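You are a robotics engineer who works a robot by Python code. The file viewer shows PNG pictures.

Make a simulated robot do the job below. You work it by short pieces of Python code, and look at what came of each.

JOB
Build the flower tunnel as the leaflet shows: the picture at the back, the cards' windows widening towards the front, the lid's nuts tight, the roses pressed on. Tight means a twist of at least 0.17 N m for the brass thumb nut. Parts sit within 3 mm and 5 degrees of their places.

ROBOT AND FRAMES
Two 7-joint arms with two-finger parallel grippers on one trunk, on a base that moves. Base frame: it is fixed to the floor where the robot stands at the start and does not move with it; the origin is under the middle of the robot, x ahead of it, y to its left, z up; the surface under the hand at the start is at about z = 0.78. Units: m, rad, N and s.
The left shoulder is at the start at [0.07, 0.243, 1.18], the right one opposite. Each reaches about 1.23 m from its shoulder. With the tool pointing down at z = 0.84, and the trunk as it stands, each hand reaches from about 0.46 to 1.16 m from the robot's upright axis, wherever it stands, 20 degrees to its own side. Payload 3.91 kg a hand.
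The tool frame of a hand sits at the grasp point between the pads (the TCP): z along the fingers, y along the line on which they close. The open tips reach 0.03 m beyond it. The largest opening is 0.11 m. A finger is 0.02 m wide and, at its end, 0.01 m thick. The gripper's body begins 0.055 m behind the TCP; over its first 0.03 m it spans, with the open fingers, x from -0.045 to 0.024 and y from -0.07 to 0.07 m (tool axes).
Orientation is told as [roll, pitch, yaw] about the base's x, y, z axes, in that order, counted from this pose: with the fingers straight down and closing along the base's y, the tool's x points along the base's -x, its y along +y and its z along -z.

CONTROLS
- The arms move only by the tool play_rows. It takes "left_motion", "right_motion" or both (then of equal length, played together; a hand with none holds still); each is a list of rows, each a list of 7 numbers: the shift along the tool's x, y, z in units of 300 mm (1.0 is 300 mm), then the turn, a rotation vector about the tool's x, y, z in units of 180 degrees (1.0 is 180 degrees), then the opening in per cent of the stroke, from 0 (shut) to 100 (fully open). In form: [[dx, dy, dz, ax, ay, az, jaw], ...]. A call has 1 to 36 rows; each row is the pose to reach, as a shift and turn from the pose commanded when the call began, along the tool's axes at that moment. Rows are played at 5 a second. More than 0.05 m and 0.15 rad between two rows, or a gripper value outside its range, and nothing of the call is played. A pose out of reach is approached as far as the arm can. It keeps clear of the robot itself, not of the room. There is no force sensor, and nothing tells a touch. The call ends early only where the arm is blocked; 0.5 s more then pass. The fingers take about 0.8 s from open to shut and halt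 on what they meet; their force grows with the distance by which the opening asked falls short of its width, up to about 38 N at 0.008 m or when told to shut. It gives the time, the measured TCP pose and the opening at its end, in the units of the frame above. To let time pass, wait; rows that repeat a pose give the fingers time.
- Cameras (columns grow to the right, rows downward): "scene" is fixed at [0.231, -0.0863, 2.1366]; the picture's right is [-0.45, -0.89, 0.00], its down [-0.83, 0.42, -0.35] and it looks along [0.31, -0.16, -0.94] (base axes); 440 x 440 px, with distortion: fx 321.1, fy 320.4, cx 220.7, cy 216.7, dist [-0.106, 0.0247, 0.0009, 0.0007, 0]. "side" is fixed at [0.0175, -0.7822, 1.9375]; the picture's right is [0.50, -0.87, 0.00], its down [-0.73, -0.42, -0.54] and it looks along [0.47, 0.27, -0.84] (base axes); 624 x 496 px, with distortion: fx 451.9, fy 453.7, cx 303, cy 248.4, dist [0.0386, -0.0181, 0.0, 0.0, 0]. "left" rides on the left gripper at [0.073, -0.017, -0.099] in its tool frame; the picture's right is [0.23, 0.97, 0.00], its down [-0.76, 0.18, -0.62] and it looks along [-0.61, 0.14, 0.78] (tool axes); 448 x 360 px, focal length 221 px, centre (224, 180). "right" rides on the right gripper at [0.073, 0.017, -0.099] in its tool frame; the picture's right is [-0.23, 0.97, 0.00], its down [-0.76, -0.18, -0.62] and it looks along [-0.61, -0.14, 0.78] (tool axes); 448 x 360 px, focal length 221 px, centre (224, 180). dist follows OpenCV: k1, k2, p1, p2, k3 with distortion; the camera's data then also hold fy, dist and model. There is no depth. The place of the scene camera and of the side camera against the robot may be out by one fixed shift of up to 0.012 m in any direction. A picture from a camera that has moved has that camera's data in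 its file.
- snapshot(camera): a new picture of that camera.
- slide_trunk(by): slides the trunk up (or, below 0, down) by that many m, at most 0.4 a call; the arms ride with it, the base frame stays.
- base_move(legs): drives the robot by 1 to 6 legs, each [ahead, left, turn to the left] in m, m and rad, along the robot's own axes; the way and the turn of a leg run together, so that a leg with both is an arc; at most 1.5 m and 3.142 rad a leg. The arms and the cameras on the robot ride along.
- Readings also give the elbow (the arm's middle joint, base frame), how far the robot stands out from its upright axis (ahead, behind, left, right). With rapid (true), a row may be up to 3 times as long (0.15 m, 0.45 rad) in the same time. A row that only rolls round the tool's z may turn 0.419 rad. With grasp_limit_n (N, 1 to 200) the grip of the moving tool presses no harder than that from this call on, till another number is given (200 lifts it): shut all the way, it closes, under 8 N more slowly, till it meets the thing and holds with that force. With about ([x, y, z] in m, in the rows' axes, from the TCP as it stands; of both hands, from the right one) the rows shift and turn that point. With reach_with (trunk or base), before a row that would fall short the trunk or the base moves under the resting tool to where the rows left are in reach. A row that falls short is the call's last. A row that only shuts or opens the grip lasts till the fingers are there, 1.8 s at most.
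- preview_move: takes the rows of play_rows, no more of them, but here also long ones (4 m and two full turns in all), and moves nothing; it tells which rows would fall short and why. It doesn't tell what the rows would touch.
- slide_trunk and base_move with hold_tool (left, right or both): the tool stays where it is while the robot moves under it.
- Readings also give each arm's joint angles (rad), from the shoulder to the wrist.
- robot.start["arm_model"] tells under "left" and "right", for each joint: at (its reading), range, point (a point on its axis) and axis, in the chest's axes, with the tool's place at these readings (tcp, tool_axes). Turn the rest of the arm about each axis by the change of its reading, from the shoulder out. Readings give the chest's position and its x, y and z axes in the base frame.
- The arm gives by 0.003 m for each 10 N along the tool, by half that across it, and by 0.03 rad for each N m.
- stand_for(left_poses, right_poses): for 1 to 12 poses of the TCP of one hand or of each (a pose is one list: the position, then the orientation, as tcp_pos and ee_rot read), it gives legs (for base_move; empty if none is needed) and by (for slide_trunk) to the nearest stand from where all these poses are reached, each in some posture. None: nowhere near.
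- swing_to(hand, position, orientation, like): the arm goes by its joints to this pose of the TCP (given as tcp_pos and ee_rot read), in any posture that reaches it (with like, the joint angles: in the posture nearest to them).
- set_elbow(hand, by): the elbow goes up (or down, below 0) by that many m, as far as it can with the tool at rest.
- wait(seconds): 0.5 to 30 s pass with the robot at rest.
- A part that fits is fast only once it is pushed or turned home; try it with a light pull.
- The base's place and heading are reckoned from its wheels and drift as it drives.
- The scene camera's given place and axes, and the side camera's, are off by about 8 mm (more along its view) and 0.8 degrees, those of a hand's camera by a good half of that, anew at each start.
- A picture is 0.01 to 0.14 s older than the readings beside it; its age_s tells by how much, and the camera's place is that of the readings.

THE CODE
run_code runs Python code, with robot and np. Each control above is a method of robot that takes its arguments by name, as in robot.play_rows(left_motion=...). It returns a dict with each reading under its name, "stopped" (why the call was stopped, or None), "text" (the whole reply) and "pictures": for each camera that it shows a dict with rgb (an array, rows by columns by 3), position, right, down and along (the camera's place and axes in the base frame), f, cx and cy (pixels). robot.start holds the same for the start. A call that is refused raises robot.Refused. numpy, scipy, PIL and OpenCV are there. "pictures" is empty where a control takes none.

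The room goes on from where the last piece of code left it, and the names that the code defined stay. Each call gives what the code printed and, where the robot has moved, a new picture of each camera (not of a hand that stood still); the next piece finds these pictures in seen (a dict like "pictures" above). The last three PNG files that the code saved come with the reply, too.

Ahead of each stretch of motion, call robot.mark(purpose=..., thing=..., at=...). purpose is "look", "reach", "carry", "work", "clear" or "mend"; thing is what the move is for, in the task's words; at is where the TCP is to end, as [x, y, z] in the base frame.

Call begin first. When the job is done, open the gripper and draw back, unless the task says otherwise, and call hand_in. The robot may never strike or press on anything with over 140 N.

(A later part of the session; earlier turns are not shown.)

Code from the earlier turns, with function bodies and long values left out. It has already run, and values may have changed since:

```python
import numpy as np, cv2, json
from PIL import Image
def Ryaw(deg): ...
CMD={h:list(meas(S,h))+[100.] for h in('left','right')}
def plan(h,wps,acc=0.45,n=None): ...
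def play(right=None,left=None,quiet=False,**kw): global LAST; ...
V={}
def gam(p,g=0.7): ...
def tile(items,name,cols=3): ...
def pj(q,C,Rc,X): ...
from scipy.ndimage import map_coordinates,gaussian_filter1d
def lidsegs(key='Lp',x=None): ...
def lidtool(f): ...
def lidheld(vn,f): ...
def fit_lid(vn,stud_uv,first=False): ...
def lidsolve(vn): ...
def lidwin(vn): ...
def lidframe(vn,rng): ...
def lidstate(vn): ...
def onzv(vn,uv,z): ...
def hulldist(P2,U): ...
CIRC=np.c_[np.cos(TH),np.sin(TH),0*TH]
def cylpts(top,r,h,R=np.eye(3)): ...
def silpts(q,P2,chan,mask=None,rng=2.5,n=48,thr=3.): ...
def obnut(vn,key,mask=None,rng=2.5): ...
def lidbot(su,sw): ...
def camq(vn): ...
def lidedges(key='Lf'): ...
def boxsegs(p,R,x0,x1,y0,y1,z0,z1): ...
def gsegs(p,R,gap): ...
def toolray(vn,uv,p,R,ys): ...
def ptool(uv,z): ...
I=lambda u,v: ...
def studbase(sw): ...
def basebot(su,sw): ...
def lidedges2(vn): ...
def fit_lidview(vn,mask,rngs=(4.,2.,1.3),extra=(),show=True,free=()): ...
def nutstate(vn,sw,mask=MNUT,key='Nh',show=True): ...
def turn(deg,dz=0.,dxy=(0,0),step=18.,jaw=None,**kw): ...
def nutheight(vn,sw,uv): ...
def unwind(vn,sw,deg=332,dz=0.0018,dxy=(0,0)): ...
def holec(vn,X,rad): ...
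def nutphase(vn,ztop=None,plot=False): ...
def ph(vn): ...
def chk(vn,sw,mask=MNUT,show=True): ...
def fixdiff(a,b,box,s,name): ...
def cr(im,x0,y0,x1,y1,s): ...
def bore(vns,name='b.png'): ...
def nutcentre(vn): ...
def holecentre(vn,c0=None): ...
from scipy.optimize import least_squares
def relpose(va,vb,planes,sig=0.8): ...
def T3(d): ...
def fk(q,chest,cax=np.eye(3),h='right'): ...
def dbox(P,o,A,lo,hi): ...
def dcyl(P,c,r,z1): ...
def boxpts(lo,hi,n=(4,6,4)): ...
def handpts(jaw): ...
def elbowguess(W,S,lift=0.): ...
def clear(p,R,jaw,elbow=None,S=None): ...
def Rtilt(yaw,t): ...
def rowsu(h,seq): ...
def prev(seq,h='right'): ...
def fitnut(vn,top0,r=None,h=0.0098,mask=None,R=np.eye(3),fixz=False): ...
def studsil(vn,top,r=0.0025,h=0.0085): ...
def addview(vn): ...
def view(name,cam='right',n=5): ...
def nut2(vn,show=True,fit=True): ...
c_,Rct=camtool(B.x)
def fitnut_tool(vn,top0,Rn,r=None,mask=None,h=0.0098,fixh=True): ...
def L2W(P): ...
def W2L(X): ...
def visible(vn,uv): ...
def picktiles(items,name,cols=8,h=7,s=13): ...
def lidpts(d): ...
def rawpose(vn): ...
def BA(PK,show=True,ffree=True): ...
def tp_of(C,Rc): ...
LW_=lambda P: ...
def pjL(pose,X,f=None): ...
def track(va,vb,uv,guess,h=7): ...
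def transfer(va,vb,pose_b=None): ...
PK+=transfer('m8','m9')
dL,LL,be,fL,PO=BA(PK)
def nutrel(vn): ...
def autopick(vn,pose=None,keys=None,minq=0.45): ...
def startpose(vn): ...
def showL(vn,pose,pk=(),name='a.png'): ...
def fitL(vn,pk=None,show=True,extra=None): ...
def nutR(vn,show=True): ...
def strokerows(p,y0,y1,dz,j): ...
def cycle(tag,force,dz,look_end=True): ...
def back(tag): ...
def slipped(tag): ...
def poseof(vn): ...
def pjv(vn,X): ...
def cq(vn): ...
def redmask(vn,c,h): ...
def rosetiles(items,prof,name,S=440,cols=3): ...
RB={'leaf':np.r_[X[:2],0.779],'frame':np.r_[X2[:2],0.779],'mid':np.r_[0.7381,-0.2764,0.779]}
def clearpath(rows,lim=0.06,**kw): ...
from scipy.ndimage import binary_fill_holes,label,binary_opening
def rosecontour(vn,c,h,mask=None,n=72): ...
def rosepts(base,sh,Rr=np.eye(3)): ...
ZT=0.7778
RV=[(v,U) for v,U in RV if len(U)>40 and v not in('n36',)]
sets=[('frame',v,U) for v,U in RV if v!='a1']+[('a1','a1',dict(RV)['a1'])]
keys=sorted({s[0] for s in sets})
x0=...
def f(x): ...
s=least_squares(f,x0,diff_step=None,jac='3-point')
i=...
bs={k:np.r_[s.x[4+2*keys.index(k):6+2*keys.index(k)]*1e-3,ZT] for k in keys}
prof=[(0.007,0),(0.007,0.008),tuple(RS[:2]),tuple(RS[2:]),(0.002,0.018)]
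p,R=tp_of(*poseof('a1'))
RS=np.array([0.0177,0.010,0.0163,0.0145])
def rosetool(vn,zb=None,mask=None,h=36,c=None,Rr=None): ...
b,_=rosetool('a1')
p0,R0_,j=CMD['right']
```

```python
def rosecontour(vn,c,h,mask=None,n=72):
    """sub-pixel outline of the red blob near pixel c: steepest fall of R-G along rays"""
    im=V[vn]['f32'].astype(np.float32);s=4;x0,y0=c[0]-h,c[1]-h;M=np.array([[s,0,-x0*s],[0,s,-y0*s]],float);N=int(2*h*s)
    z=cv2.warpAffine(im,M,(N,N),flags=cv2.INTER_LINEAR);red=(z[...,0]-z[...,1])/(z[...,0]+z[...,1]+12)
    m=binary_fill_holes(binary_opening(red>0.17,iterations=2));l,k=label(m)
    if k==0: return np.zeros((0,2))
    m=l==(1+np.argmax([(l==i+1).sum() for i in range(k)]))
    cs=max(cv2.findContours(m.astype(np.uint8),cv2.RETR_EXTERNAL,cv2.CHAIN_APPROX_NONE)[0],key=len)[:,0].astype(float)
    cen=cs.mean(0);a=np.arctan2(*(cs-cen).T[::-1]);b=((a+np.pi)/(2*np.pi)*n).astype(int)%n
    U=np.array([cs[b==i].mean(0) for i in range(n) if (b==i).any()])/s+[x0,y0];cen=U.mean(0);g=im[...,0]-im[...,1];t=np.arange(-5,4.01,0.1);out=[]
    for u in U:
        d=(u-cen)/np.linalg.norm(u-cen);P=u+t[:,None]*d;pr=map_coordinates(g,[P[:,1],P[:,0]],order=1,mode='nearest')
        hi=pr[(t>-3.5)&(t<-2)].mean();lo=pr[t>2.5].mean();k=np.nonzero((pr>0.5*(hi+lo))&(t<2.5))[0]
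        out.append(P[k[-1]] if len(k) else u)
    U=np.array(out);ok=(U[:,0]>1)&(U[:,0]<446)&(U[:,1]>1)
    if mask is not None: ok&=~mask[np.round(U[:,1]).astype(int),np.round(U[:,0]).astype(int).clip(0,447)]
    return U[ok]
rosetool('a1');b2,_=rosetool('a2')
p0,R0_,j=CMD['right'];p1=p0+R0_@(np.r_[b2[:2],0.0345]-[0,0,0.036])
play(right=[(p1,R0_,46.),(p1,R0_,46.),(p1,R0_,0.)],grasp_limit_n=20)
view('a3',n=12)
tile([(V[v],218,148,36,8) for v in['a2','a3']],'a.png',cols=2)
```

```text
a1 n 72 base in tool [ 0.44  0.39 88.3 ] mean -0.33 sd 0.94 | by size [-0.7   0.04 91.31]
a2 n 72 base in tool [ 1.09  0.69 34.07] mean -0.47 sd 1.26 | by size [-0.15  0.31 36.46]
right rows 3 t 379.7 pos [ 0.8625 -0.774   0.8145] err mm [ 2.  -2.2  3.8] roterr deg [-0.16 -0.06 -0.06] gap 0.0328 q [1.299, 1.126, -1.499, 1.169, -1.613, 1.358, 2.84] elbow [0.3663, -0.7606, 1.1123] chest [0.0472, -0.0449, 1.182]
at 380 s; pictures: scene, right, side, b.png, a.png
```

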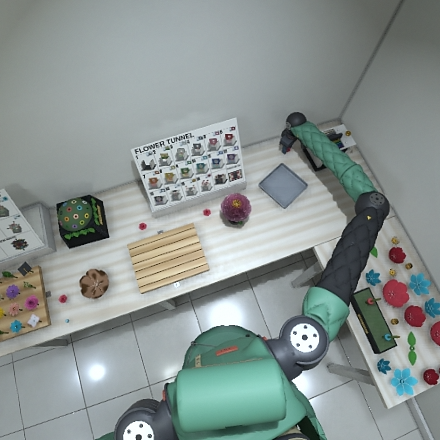

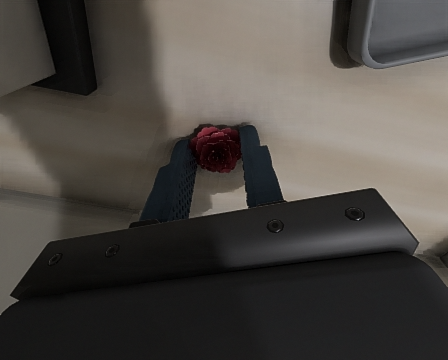

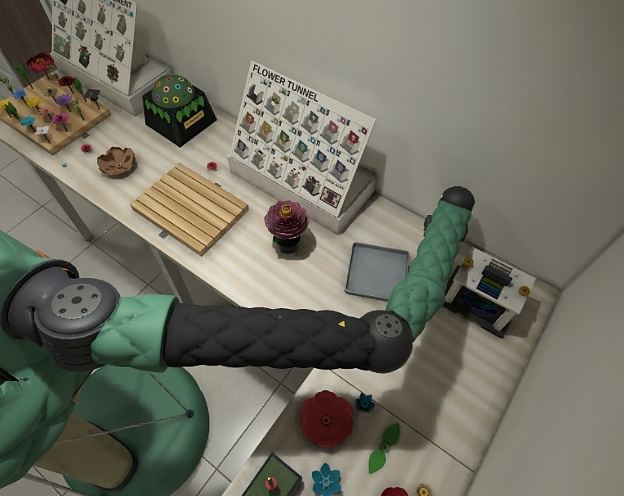

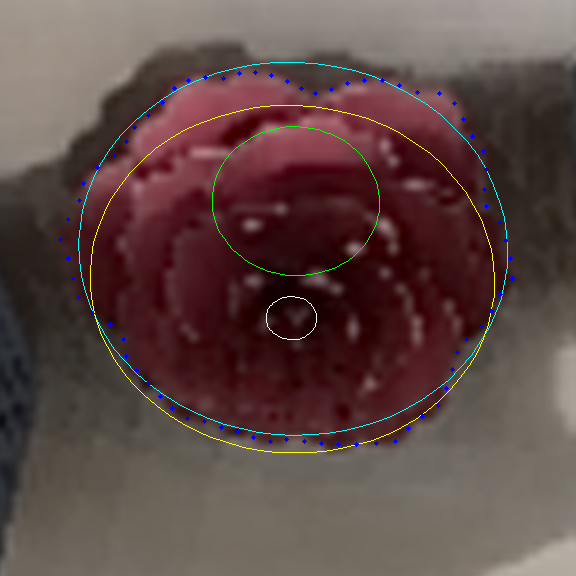

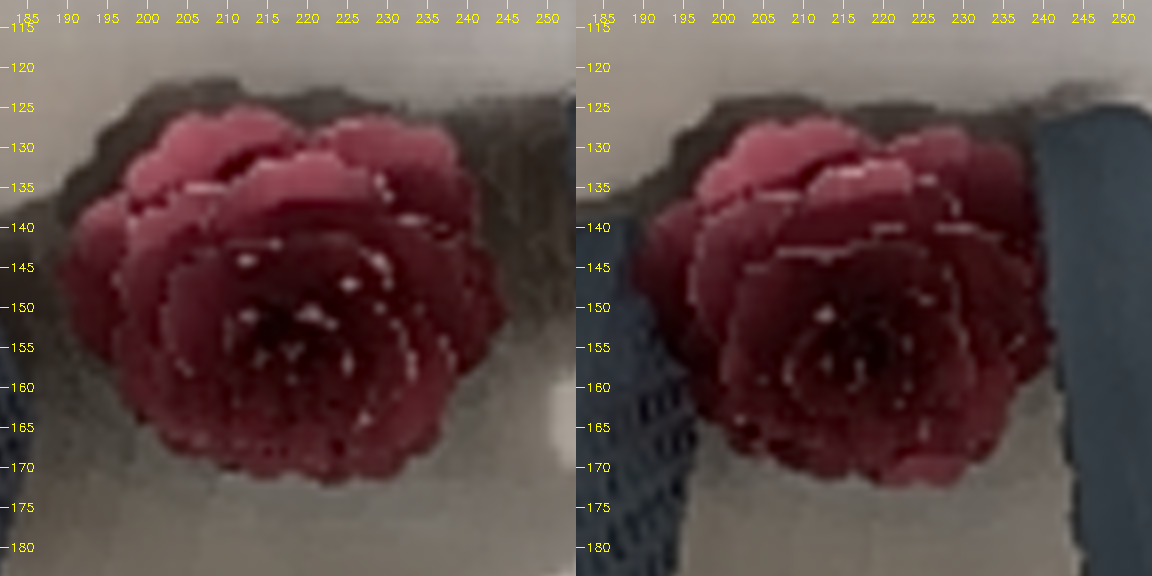

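```python
def fingermask(vn):
    im=V[vn]['f32'];m=(im[...,2]-im[...,0]>4);m=cv2.dilate(m.astype(np.uint8),np.ones((7,7),np.uint8))>0;return m
Rr1=tp_of(*poseof('a3'))[1].T
b3,_=rosetool('a3',zb=0.0362,mask=fingermask('a3'))
PEG={k:LW_(lidpts(dL)[k]) for k in('pfl','pfr','pbl','pbr')};print(PEG)
FYL=np.degrees(LL[2]);R1=Ryaw(FYL);EP=np.array([0.0012,-0.0018,0.0036])
hov=PEG['pbr']+[0,0,0.035]-R1@b3-EP
p0,R0_,j=CMD['right']
wps=[dict(p=[p0[0]-0.004,p0[1],0.99],yaw=-342,r=0.045),dict(p=hov+[0,0,0.002],R=R1)]
rows_=plan('right',wps,acc=0.55);print(len(rows_),clearpath([(p,R,30) for p,R,_ in rows_]),clearpath([(hov+EP-[0,0,0.043],R1,40)]));prev(rows_+[(hov-[0,0,0.045],R1,0.)])
```

```text
a3 n 50 base in tool [-0.7  -0.31 36.2 ] mean -0.70 sd 1.23 | by size [-2.74 -1.06 40.03]
{'pfl': array([ 0.724 , -0.8937,  0.9186]), 'pfr': array([ 0.7171, -0.9777,  0.9186]), 'pbl': array([ 0.7979, -0.8997,  0.9186]), 'pbr': array([ 0.7911, -0.9837,  0.9186])}
11 {'backwall': (38, 'housing', 0), 'frame': (36, 'housing', 1), 'framebase': (52, 'finger', 0), 'handle': (27, 'finger', 10), 'nutL': (43, 'camera', 0), 'nutR': (37, 'finger', 10)} {'frame': (6, 'finger', 0), 'handle': (20, 'finger', 0), 'nutR': (14, 'finger', 0)}
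every row is in reach
at 380 s; pictures: scene, side, b.png
```

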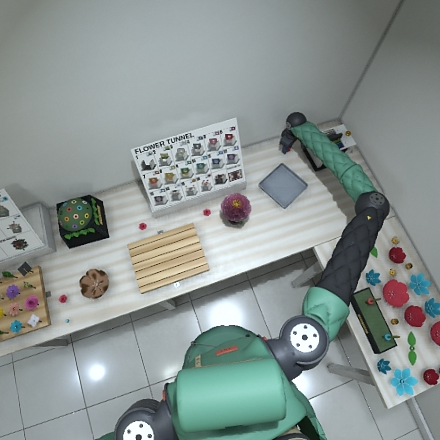

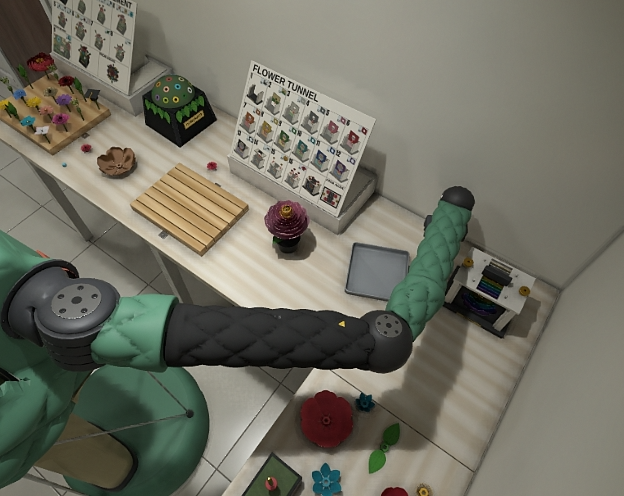

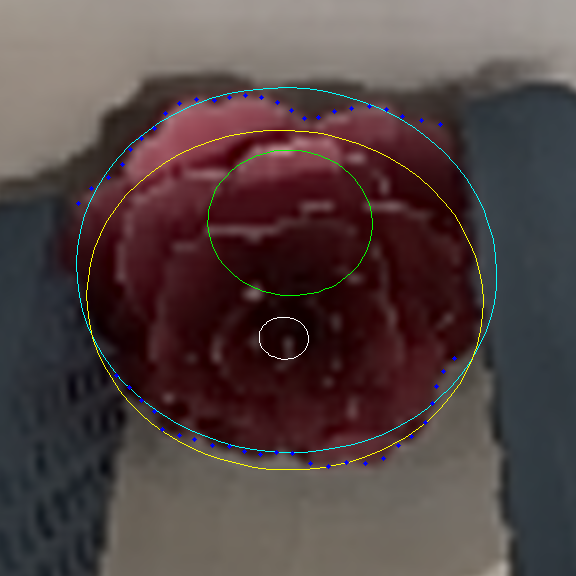

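```python
robot.mark(purpose='carry',thing='rose',at=list(hov+EP-[0,0,0.043]))
play(right=rows_)
view('a4',n=12);p,R=fitL('a4');b4,_=rosetool('a4',zb=0.0362,mask=fingermask('a4'),Rr=Rr1)
print('rose base - peg top',((p+R@b4-PEG['pbr'])*1e3).round(2),'axis',np.degrees((R@Rr1[:,2])[:2]).round(2))
```

```text
right rows 11 t 383.1 pos [ 0.7919 -0.984   0.9927] err mm [ 2.7 -2.4  4.5] roterr deg [-0.17  0.01 -0.2 ] gap 0.0329 q [1.515, 1.232, -1.461, 0.904, -1.623, 1.599, 2.899] elbow [0.3247, -0.7834, 1.1699] chest [0.0468, -0.0459, 1.1784]
a4 [('pfr', 0.3), ('pbl', 0.1), ('cbl', 0.1), ('wbl', 0.7)] n [-0.6  0.4  8.2  0.4 -1.6 -0.8] sd [1.97 1.92 1.72 0.38 0.4  0.4 ] err [ 3.5 -1.7  4. ]
a4 n 48 base in tool [-0.69 -0.17 36.2 ] mean -1.43 sd 1.40 | by size [-5.01 -1.58 44.27]
rose base - peg top [ 2.29  0.12 37.37] axis [0.09 0.08]
at 383 s; pictures: scene, right, side, a.png, b.png
```

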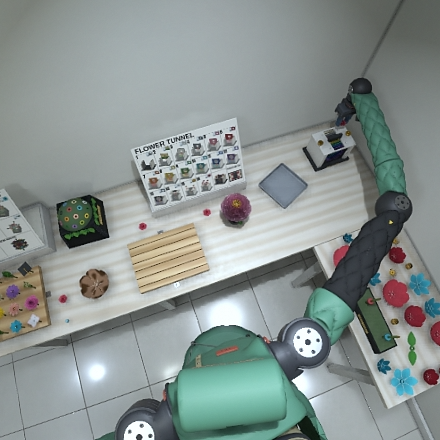

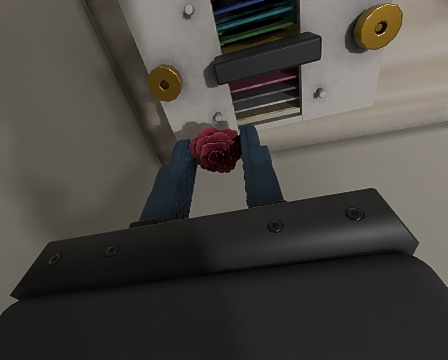

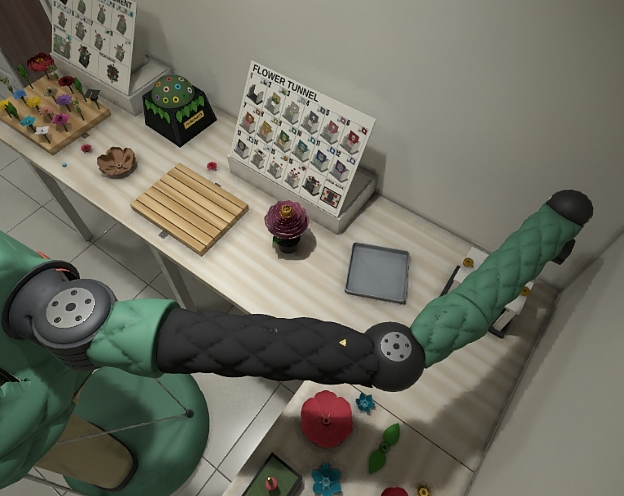

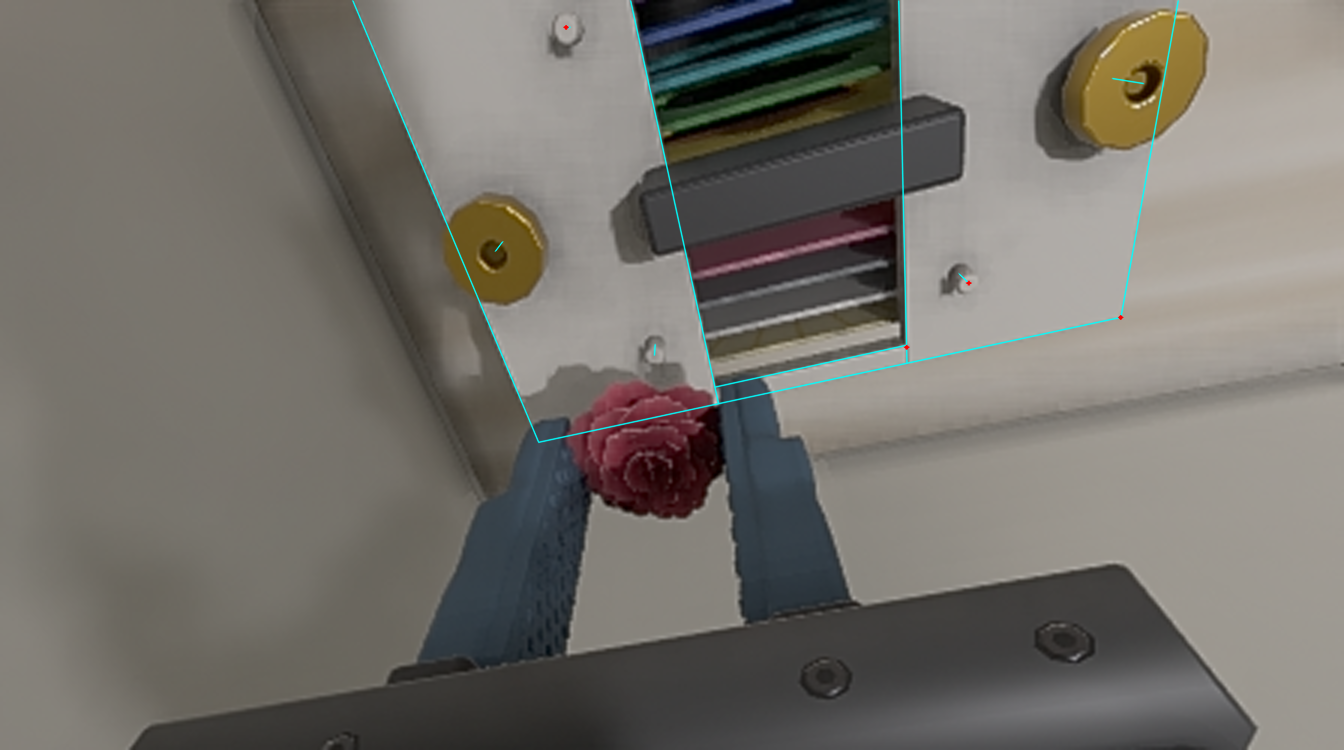

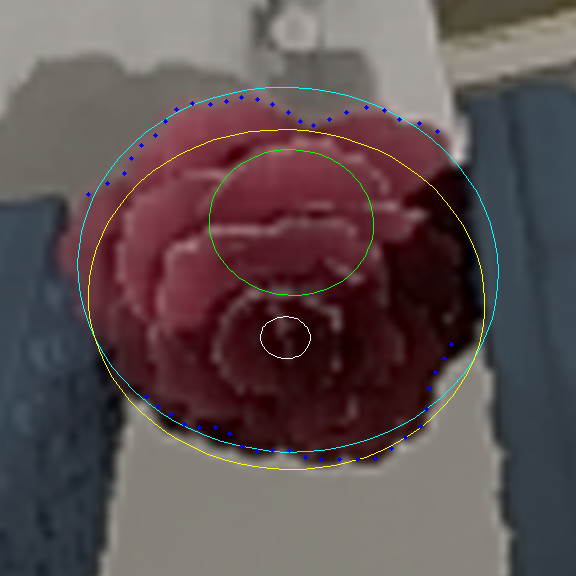

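```python
_lidpts=lidpts
NR=np.array([0.0004,-0.0735,0.0131])
def lidpts(d):
    o=_lidpts(d);o['nutR']=np.r_[d[10:12],d[9]];return o
def tilesfor(vn,pose=None,name='b.png',skip=('stud',)):
    pose=pose or PO.get(vn) or startpose(vn);it=[]
    for k,P in lidpts(dL).items():
        X=LW_(P)
        if k in skip or pose[1][2]@(X-pose[0])<0.02: continue
        uv=pjL(pose,X)[0]
        if 4<uv[0]<444 and 4<uv[1]<250 and not HB[int(uv[1]),int(uv[0])]: it.append((vn,k,uv))
    picktiles(it,name,cols=min(8,len(it)));print([(i,k) for i,(_,k,_) in enumerate(it)]);return it
HB=np.zeros((360,448),np.uint8);cv2.fillPoly(HB,[np.array([(0,360),(10,295),(50,242),(140,222),(178,140),(200,126),(250,122),(272,145),(285,200),(375,187),(418,245),(448,270),(448,360)],np.int32)],1);HB=HB>0
IT4=tilesfor('a4')
```

```text
[(0, 'pfr'), (1, 'pbl'), (2, 'cbl'), (3, 'sbl'), (4, 'wbl'), (5, 'pbr'), (6, 'nut'), (7, 'nutR')]
at 383 s; pictures: b.png
```

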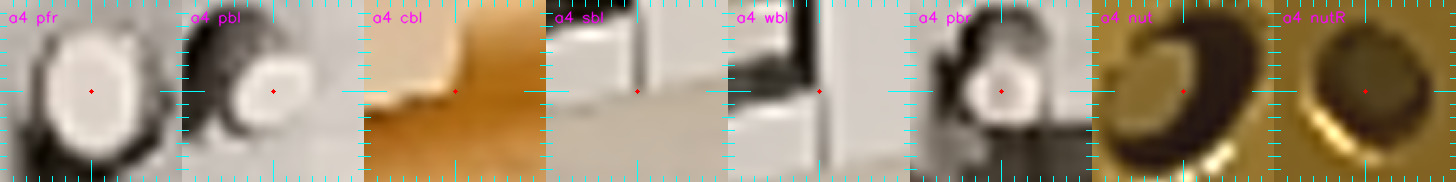

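```python
pk4=[(v,k,uv+np.array(o)/13.) for (v,k,uv),o in zip(IT4,[(2,1),(0,0),(0,0),(3,4),(-1,2),(2,2),(-5,7),(6,-3)])]
p,R=fitL('a4',pk4,show=False);PK+=pk4
RBt=np.array([-0.0007,-0.00035,0.0362])
def roserel(vn,peg,fit=True,show=True):
    p,R=fitL(vn,show=show) if fit else tp_of(*PO[vn]);d=p+R@RBt-PEG[peg];print('   rose base - peg top',(d*1e3).round(2),'axis',np.degrees((R@Rr1[:,2])[:2]).round(2));return d
d=roserel('a4','pbr',fit=False)
p0,R0_,j=CMD['right']
play(right=plan('right',[dict(p=p0-d+[0,0,0.0025],v=0.08)])+[(p0-d+[0,0,0.0025],R0_,j)])
view('a5',n=12);d=roserel('a5','pbr')
```

```text
a4 [('pfr', 0.3), ('pbl', 0.1), ('cbl', 0.1), ('sbl', 0.4), ('wbl', 0.1), ('pbr', 0.1), ('nut', 0.3), ('nutR', 0.4)] n [-1.   0.7  8.1  0.2 -1.5 -0.5] sd [1.99 1.89 1.33 0.35 0.41 0.28] err [ 3.3 -1.7  4.3]
   rose base - peg top [ 2.09 -0.1  37.72] axis [0.11 0.11]
right rows 4 t 384.4 pos [ 0.7882 -0.9834  0.9577] err mm [ 1.1 -1.9  4.7] roterr deg [-0.17  0.01 -0.32] gap 0.0329 q [1.463, 1.236, -1.461, 0.909, -1.606, 1.548, 2.901] elbow [0.3232, -0.7871, 1.1611] chest [0.0466, -0.0458, 1.1784]
a5 [('pfr', 0.1), ('pbl', 0.4), ('wbl', 0.2), ('nut', 0.3), ('nutR', 0.3)] n [-0.5  0.5  7.5  0.9 -1.2  0.6] sd [1.91 1.9  1.23 0.28 0.33 0.24] err [ 2.7 -1.8  4.5]
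   rose base - peg top [-0.6  -0.    2.66] axis [0.13 0.01]
at 384 s; pictures: scene, right, side, a.png
```

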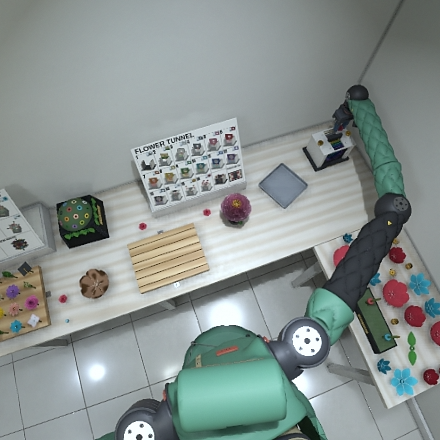

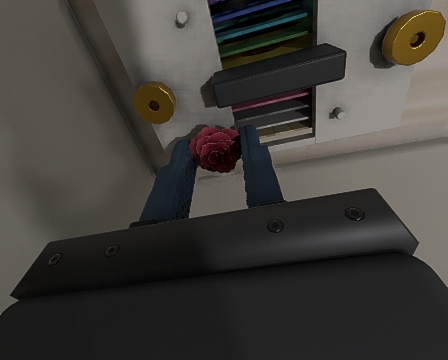

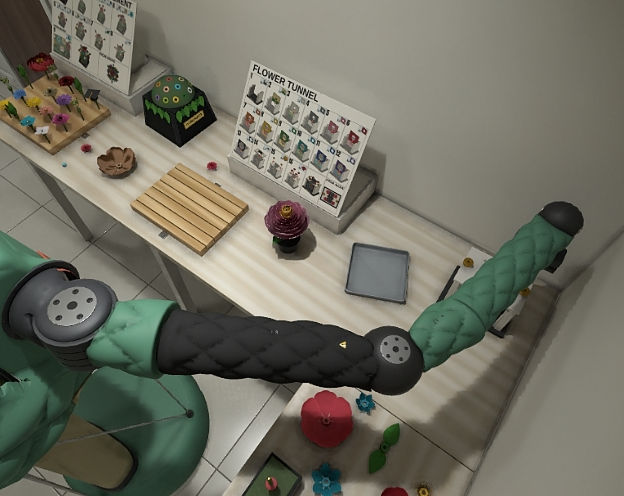

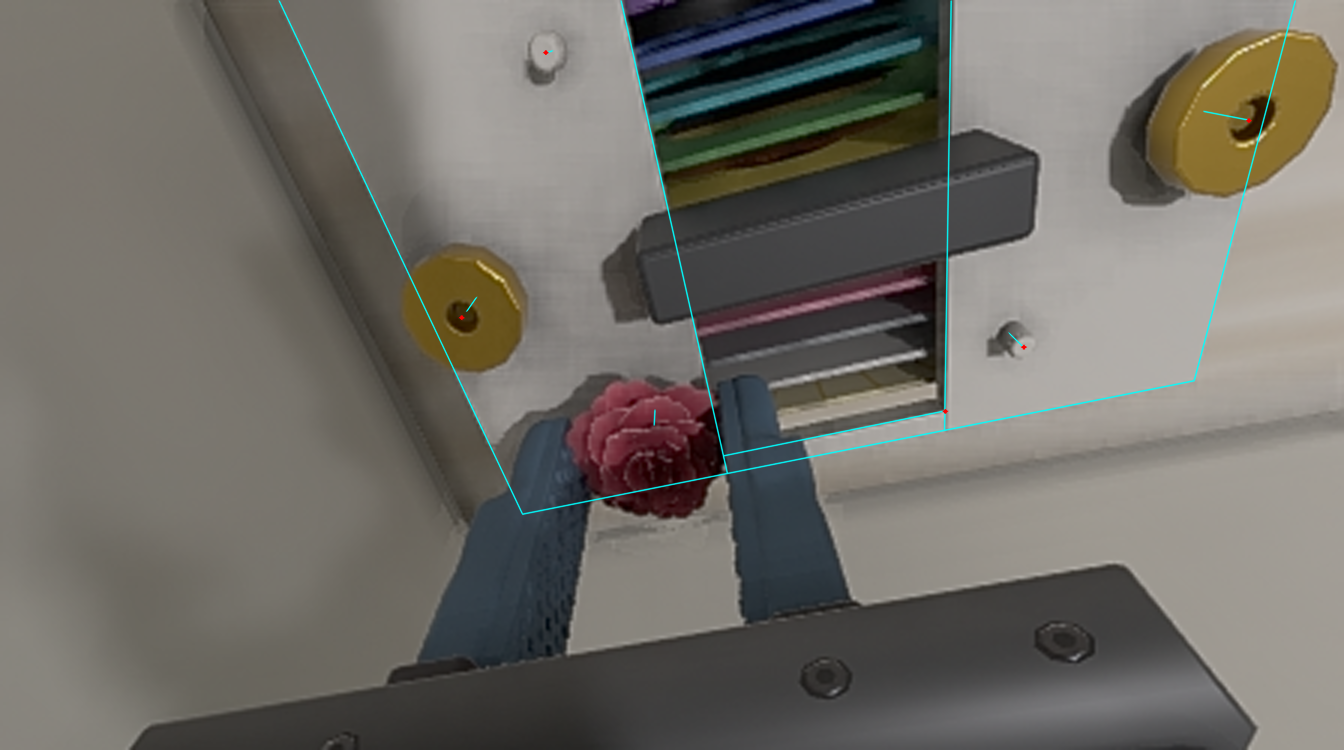

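```python
robot.mark(purpose='work',thing='rose',at=list(PEG['pbr']+[0,0,0.0362-0.0079]))
def roseshift(va,vb):
    out=[]
    for uv in((217,155),(207,136),(228,136),(217,168)):
        u,e=track(va,vb,np.array(uv,float),np.array(uv,float),h=7);out.append(((u-uv).round(1).tolist(),round(float(e),2)))
    print('   rose in fingers moved',out)
p0,R0_,j=CMD['right'];p1=p0+[0.0005,0,-0.0052]
play(right=[(p0+[0.0005,0,-0.002],R0_,j),(p1,R0_,j),(p1,R0_,j)])
view('a6',n=12);d=roserel('a6','pbr');roseshift('a5','a6')
```

```text
right rows 3 t 385.1 pos [ 0.7895 -0.9834  0.9506] err mm [ 1.9 -1.9  2.8] roterr deg [-0.07 -0.11 -0.2 ] gap 0.0329 q [1.456, 1.234, -1.461, 0.906, -1.602, 1.539, 2.899] elbow [0.3254, -0.7845, 1.1602] chest [0.0468, -0.0458, 1.1784]
a6 [('pfr', 0.3), ('pbl', 0.1), ('cbl', 0.4), ('wbl', 0.5), ('nut', 0.8), ('nutR', 0.2)] n [-0.6  1.3  8.1  1.3 -0.8  0.6] sd [1.86 2.09 1.1  0.3  0.31 0.26] err [ 3.4 -2.   3.9]
   rose base - peg top [ 0.57 -0.28 -3.1 ] axis [0.06 0.06]
   rose in fingers moved [([-0.0, 0.0], 0.07), ([0.0, -0.0], 0.04), ([-0.0, -0.0], 0.08), ([-0.0, -0.0], 0.04)]
at 385 s; pictures: scene, right, side, a.png
```

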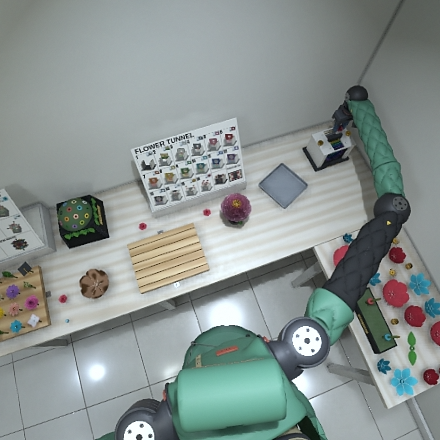

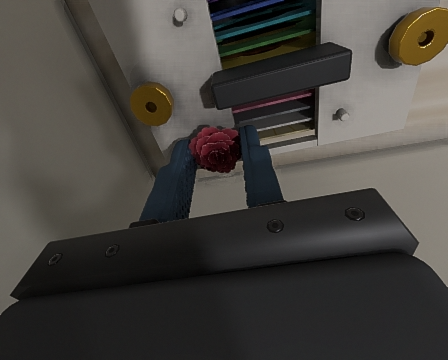

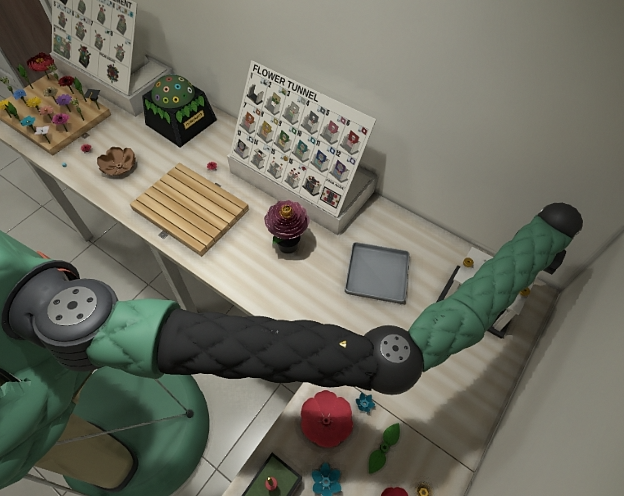

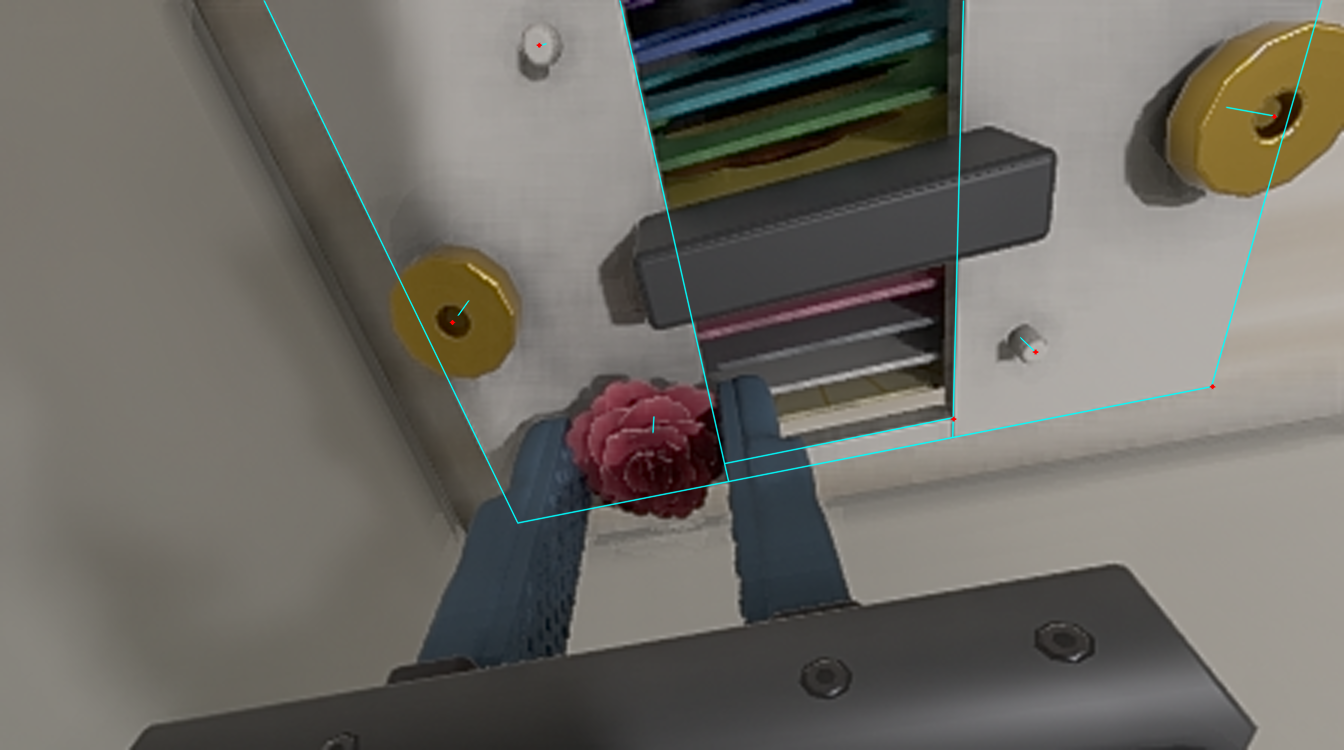

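```python
p0,R0_,j=CMD['right'];p1=p0+[-0.0003,0.0001,-0.0085]
play(right=[(p0+(p1-p0)*a,R0_,j) for a in(0.3,0.6,0.85,1,1)])
view('a7',n=12);d=roserel('a7','pbr');roseshift('a5','a7')
```

```text
right rows 5 t 386.1 pos [ 0.7905 -0.9832  0.9459] err mm [ 3.2 -1.8  6.6] roterr deg [-0.31 -0.32 -0.26] gap 0.0329 q [1.447, 1.232, -1.461, 0.904, -1.6, 1.529, 2.899] elbow [0.32, -0.7853, 1.1588] chest [0.0462, -0.0448, 1.1809]
a7 [('pfr', 0.7), ('pbl', 0.2), ('cbl', 0.8), ('wbl', 0.5), ('nut', 0.7)] n [-0.6  1.1  3.5  2.1 -1.2 -0.7] sd [1.97 2.05 1.92 0.33 0.32 0.29] err [ 3.6 -1.9  8.1]
   rose base - peg top [ 0.62 -0.2  -7.4 ] axis [-0.09  0.33]
   rose in fingers moved [([-0.1, -0.1], 0.26), ([-0.0, 0.0], 0.14), ([-0.1, 0.0], 0.15), ([-0.1, 0.1], 0.08)]
at 386 s; pictures: scene, right, side, a.png
```

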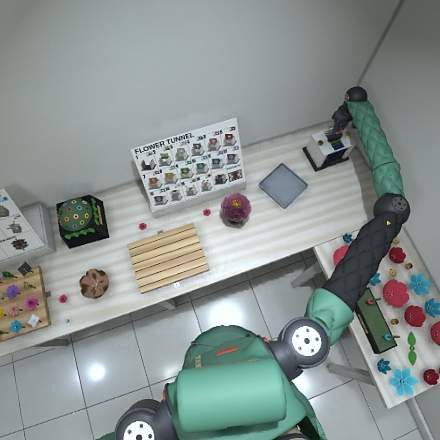

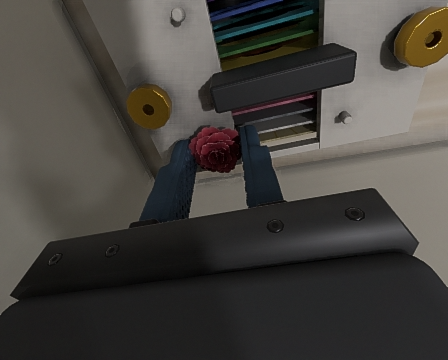

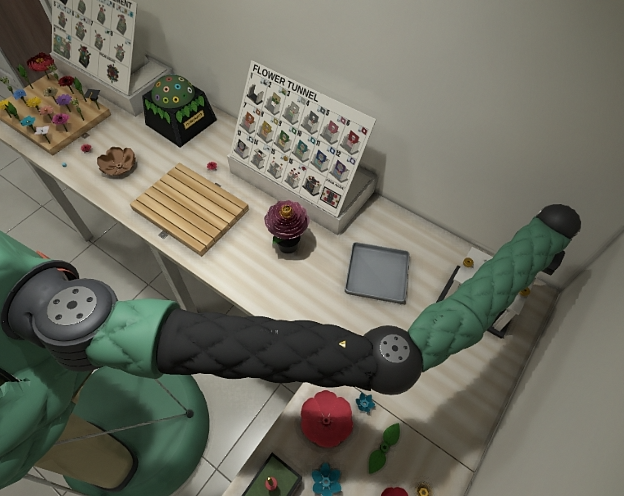

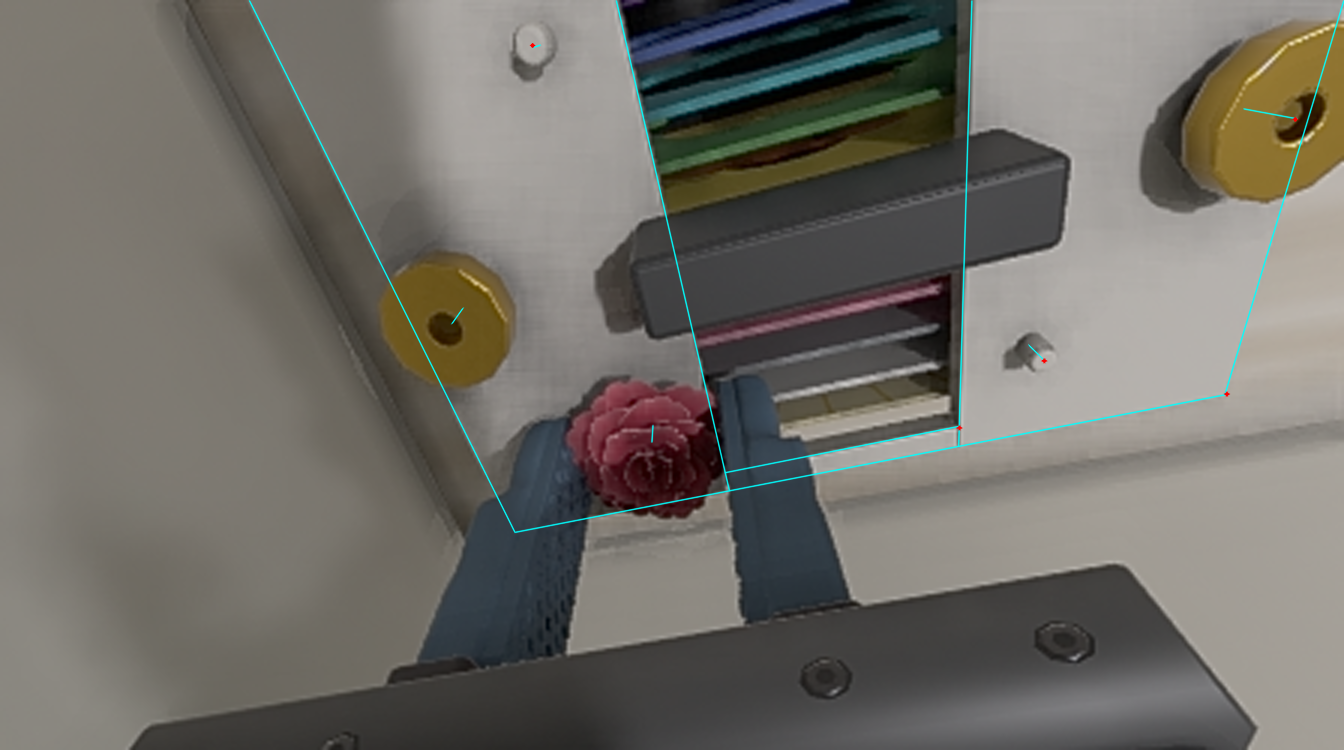

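```python
PKV={}
_fitL=fitL
def fitT(vb,va,show=False):
    pk=PKV.get(va) or autopick(va,PO[va]);PKV[va]=pk;o=lidpts(dL);out=[]
    Pa,Pb=startpose(va),startpose(vb)
    for _,k,uv in pk:
        X=LW_(o[k]);g=uv+pjL(Pb,X)[0]-pjL(Pa,X)[0]
        if not(8<g[0]<440 and 8<g[1]<245): continue
        u,e=track(va,vb,uv,g,h=6)
        if e<0.5: out.append((vb,k,u))
    PKV[vb]=out;fitL(va,[x for x in pk if x[1] in [k for _,k,_ in out]],show=False);return fitL(vb,out,show=show)
p0,R0_,j=CMD['right'];p1=p0+[0,0,-0.0025]
play(right=[(p0+(p1-p0)*a,R0_,j) for a in(0.5,1,1)])
view('a8',n=12);PKV['a7']=autopick('a7',PO['a7'])+[('a7','nutR',np.array([446/3-.33,328/3-.33]))];fitT('a8','a7');roserel('a7','pbr',fit=False);roserel('a8','pbr',fit=False);roseshift('a5','a8')
```

```text
right rows 3 t 386.8 pos [ 0.7902 -0.9831  0.9458] err mm [ 2.9 -1.7  9. ] roterr deg [-0.54 -0.3  -0.26] gap 0.0328 q [1.445, 1.234, -1.459, 0.908, -1.602, 1.525, 2.899] elbow [0.3241, -0.789, 1.1597] chest [0.0461, -0.0444, 1.1808]
a7 [('pfr', 0.3), ('pbl', 0.3), ('cbl', 0.7), ('wbl', 0.6), ('nut', 0.7), ('nutR', 0.6)] n [-1.9  1.8  5.4  2.3 -1.2 -0.5] sd [2.33 2.32 1.17 0.32 0.37 0.27] err [ 3.8 -1.8  8.3]
a8 [('pfr', 0.2), ('pbl', 0.3), ('cbl', 0.6), ('wbl', 0.6), ('nut', 0.7), ('nutR', 0.6)] n [-1.8  1.8  5.5  2.2 -1.2 -0.5] sd [2.26 2.3  1.15 0.32 0.36 0.27] err [ 3.5 -1.7 10.7]
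   rose base - peg top [ 0.79 -0.2  -7.23] axis [-0.04  0.4 ]
   rose base - peg top [ 0.53 -0.16 -7.32] axis [-0.14  0.53]
   rose in fingers moved [([-0.0, 0.5], 0.54), ([-0.3, 1.2], 0.74), ([0.0, 0.4], 0.4), ([-0.5, 0.5], 0.26)]
at 387 s; pictures: scene, side
```

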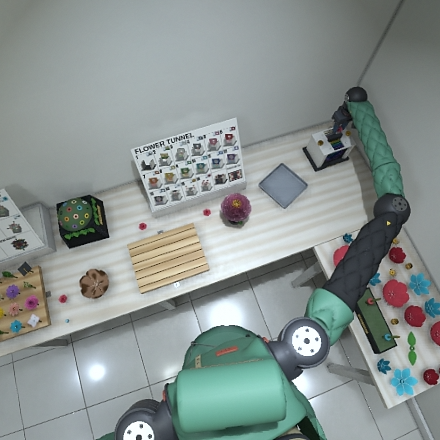

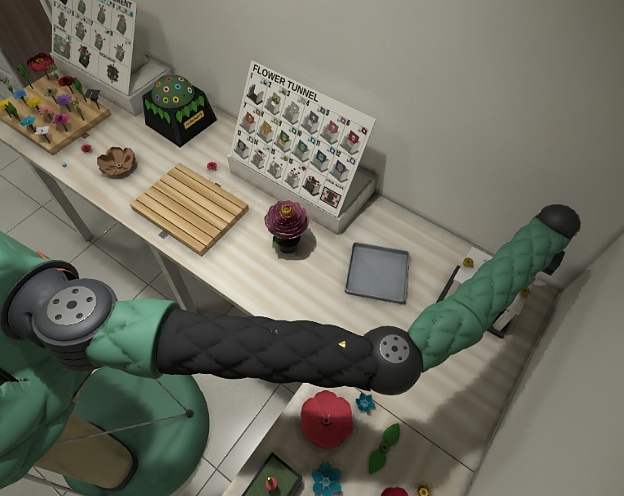

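```python
p0,R0_,j=CMD['right'];p1=p0+[0,0,0.0082]
play(right=[(p0+(p1-p0)*a,R0_,j) for a in(0.45,0.8,1,1)])
view('a9',n=12);fitT('a9','a8');roserel('a8','pbr',fit=False);roserel('a9','pbr',fit=False);roseshift('a8','a9')
tile([(V[v],218,148,30,8) for v in['a7','a8','a9']],'a.png',cols=3)
```

```text
right rows 4 t 387.9 pos [ 0.7899 -0.9823  0.9456] err mm [ 2.6 -0.9  0.6] roterr deg [-0.3  -0.2  -0.26] gap 0.0328 q [1.447, 1.237, -1.459, 0.913, -1.602, 1.532, 2.901] elbow [0.3209, -0.7866, 1.1565] chest [0.0476, -0.0458, 1.1793]
a8 [('pfr', 0.2), ('pbl', 0.3), ('cbl', 0.6), ('wbl', 0.6), ('nut', 0.7), ('nutR', 0.6)] n [-1.8  1.8  5.5  2.2 -1.2 -0.5] sd [2.26 2.3  1.15 0.32 0.36 0.27] err [ 3.5 -1.7 10.7]
a9 [('pfr', 0.2), ('pbl', 0.2), ('cbl', 0.8), ('wbl', 0.6), ('nut', 1.2), ('nutR', 0.8)] n [-1.8  1.7  7.1  1.9 -1.1  1.5] sd [2.31 2.29 1.18 0.31 0.36 0.29] err [ 3.6 -1.9  2.4]
   rose base - peg top [ 0.53 -0.16 -7.32] axis [-0.14  0.53]
   rose base - peg top [ 0.54 -0.22 -7.41] axis [-0.01  0.26]
   rose in fingers moved [([-0.0, 0.1], 0.16), ([-0.0, 0.2], 0.22), ([0.0, -0.0], 0.06), ([0.1, 0.1], 0.11)]
at 388 s; pictures: scene, side, a.png
```

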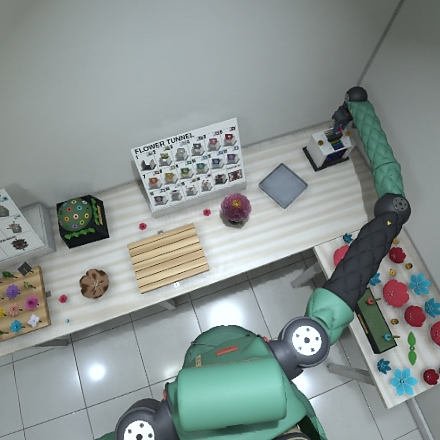

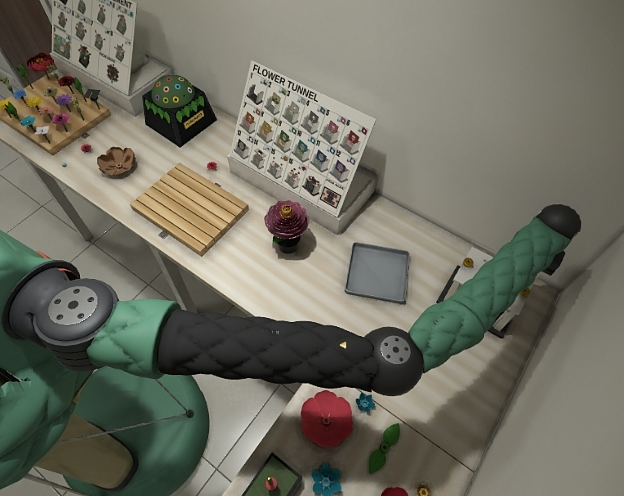

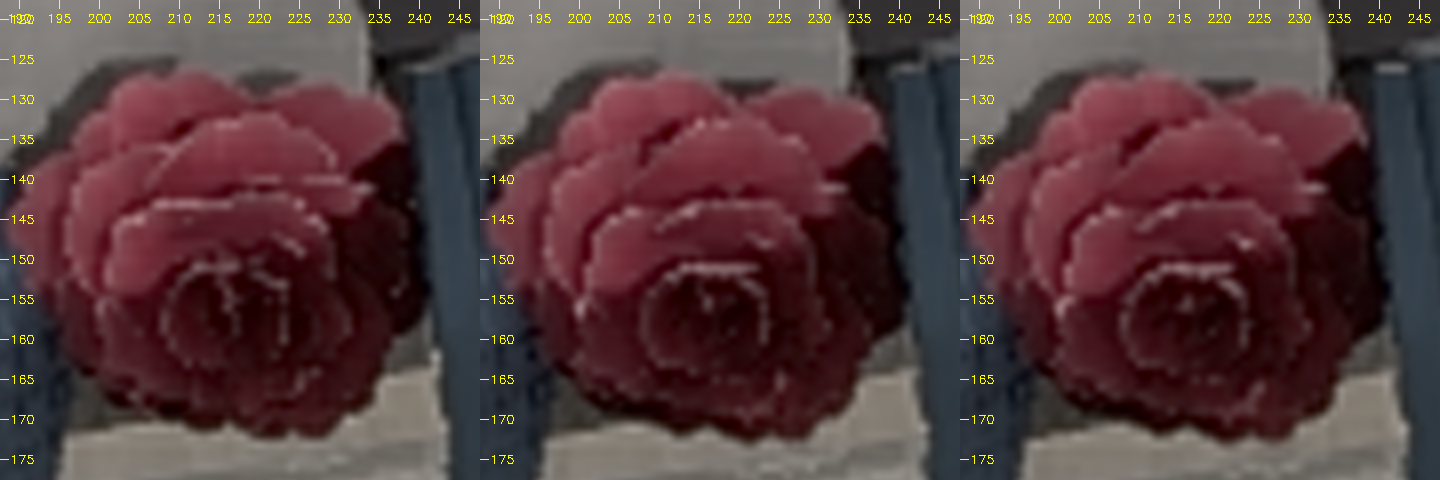

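```python
view('side9','side',12);view('scene9','scene',12);view('left9','left',8)
tile([(V['side9'],85,145,60,6),(V['scene9'],62,295,60,6)],'a.png',cols=2)
Image.fromarray(cr(gam(V['left9']),0,0,300,240,3)).save('b.png')
tile([(V['side9'],287,225,40,8),(V['scene9'],228,208,32,10)],'c.png',cols=2)
```

```text
at 388 s; pictures: a.png, b.png, c.png
```

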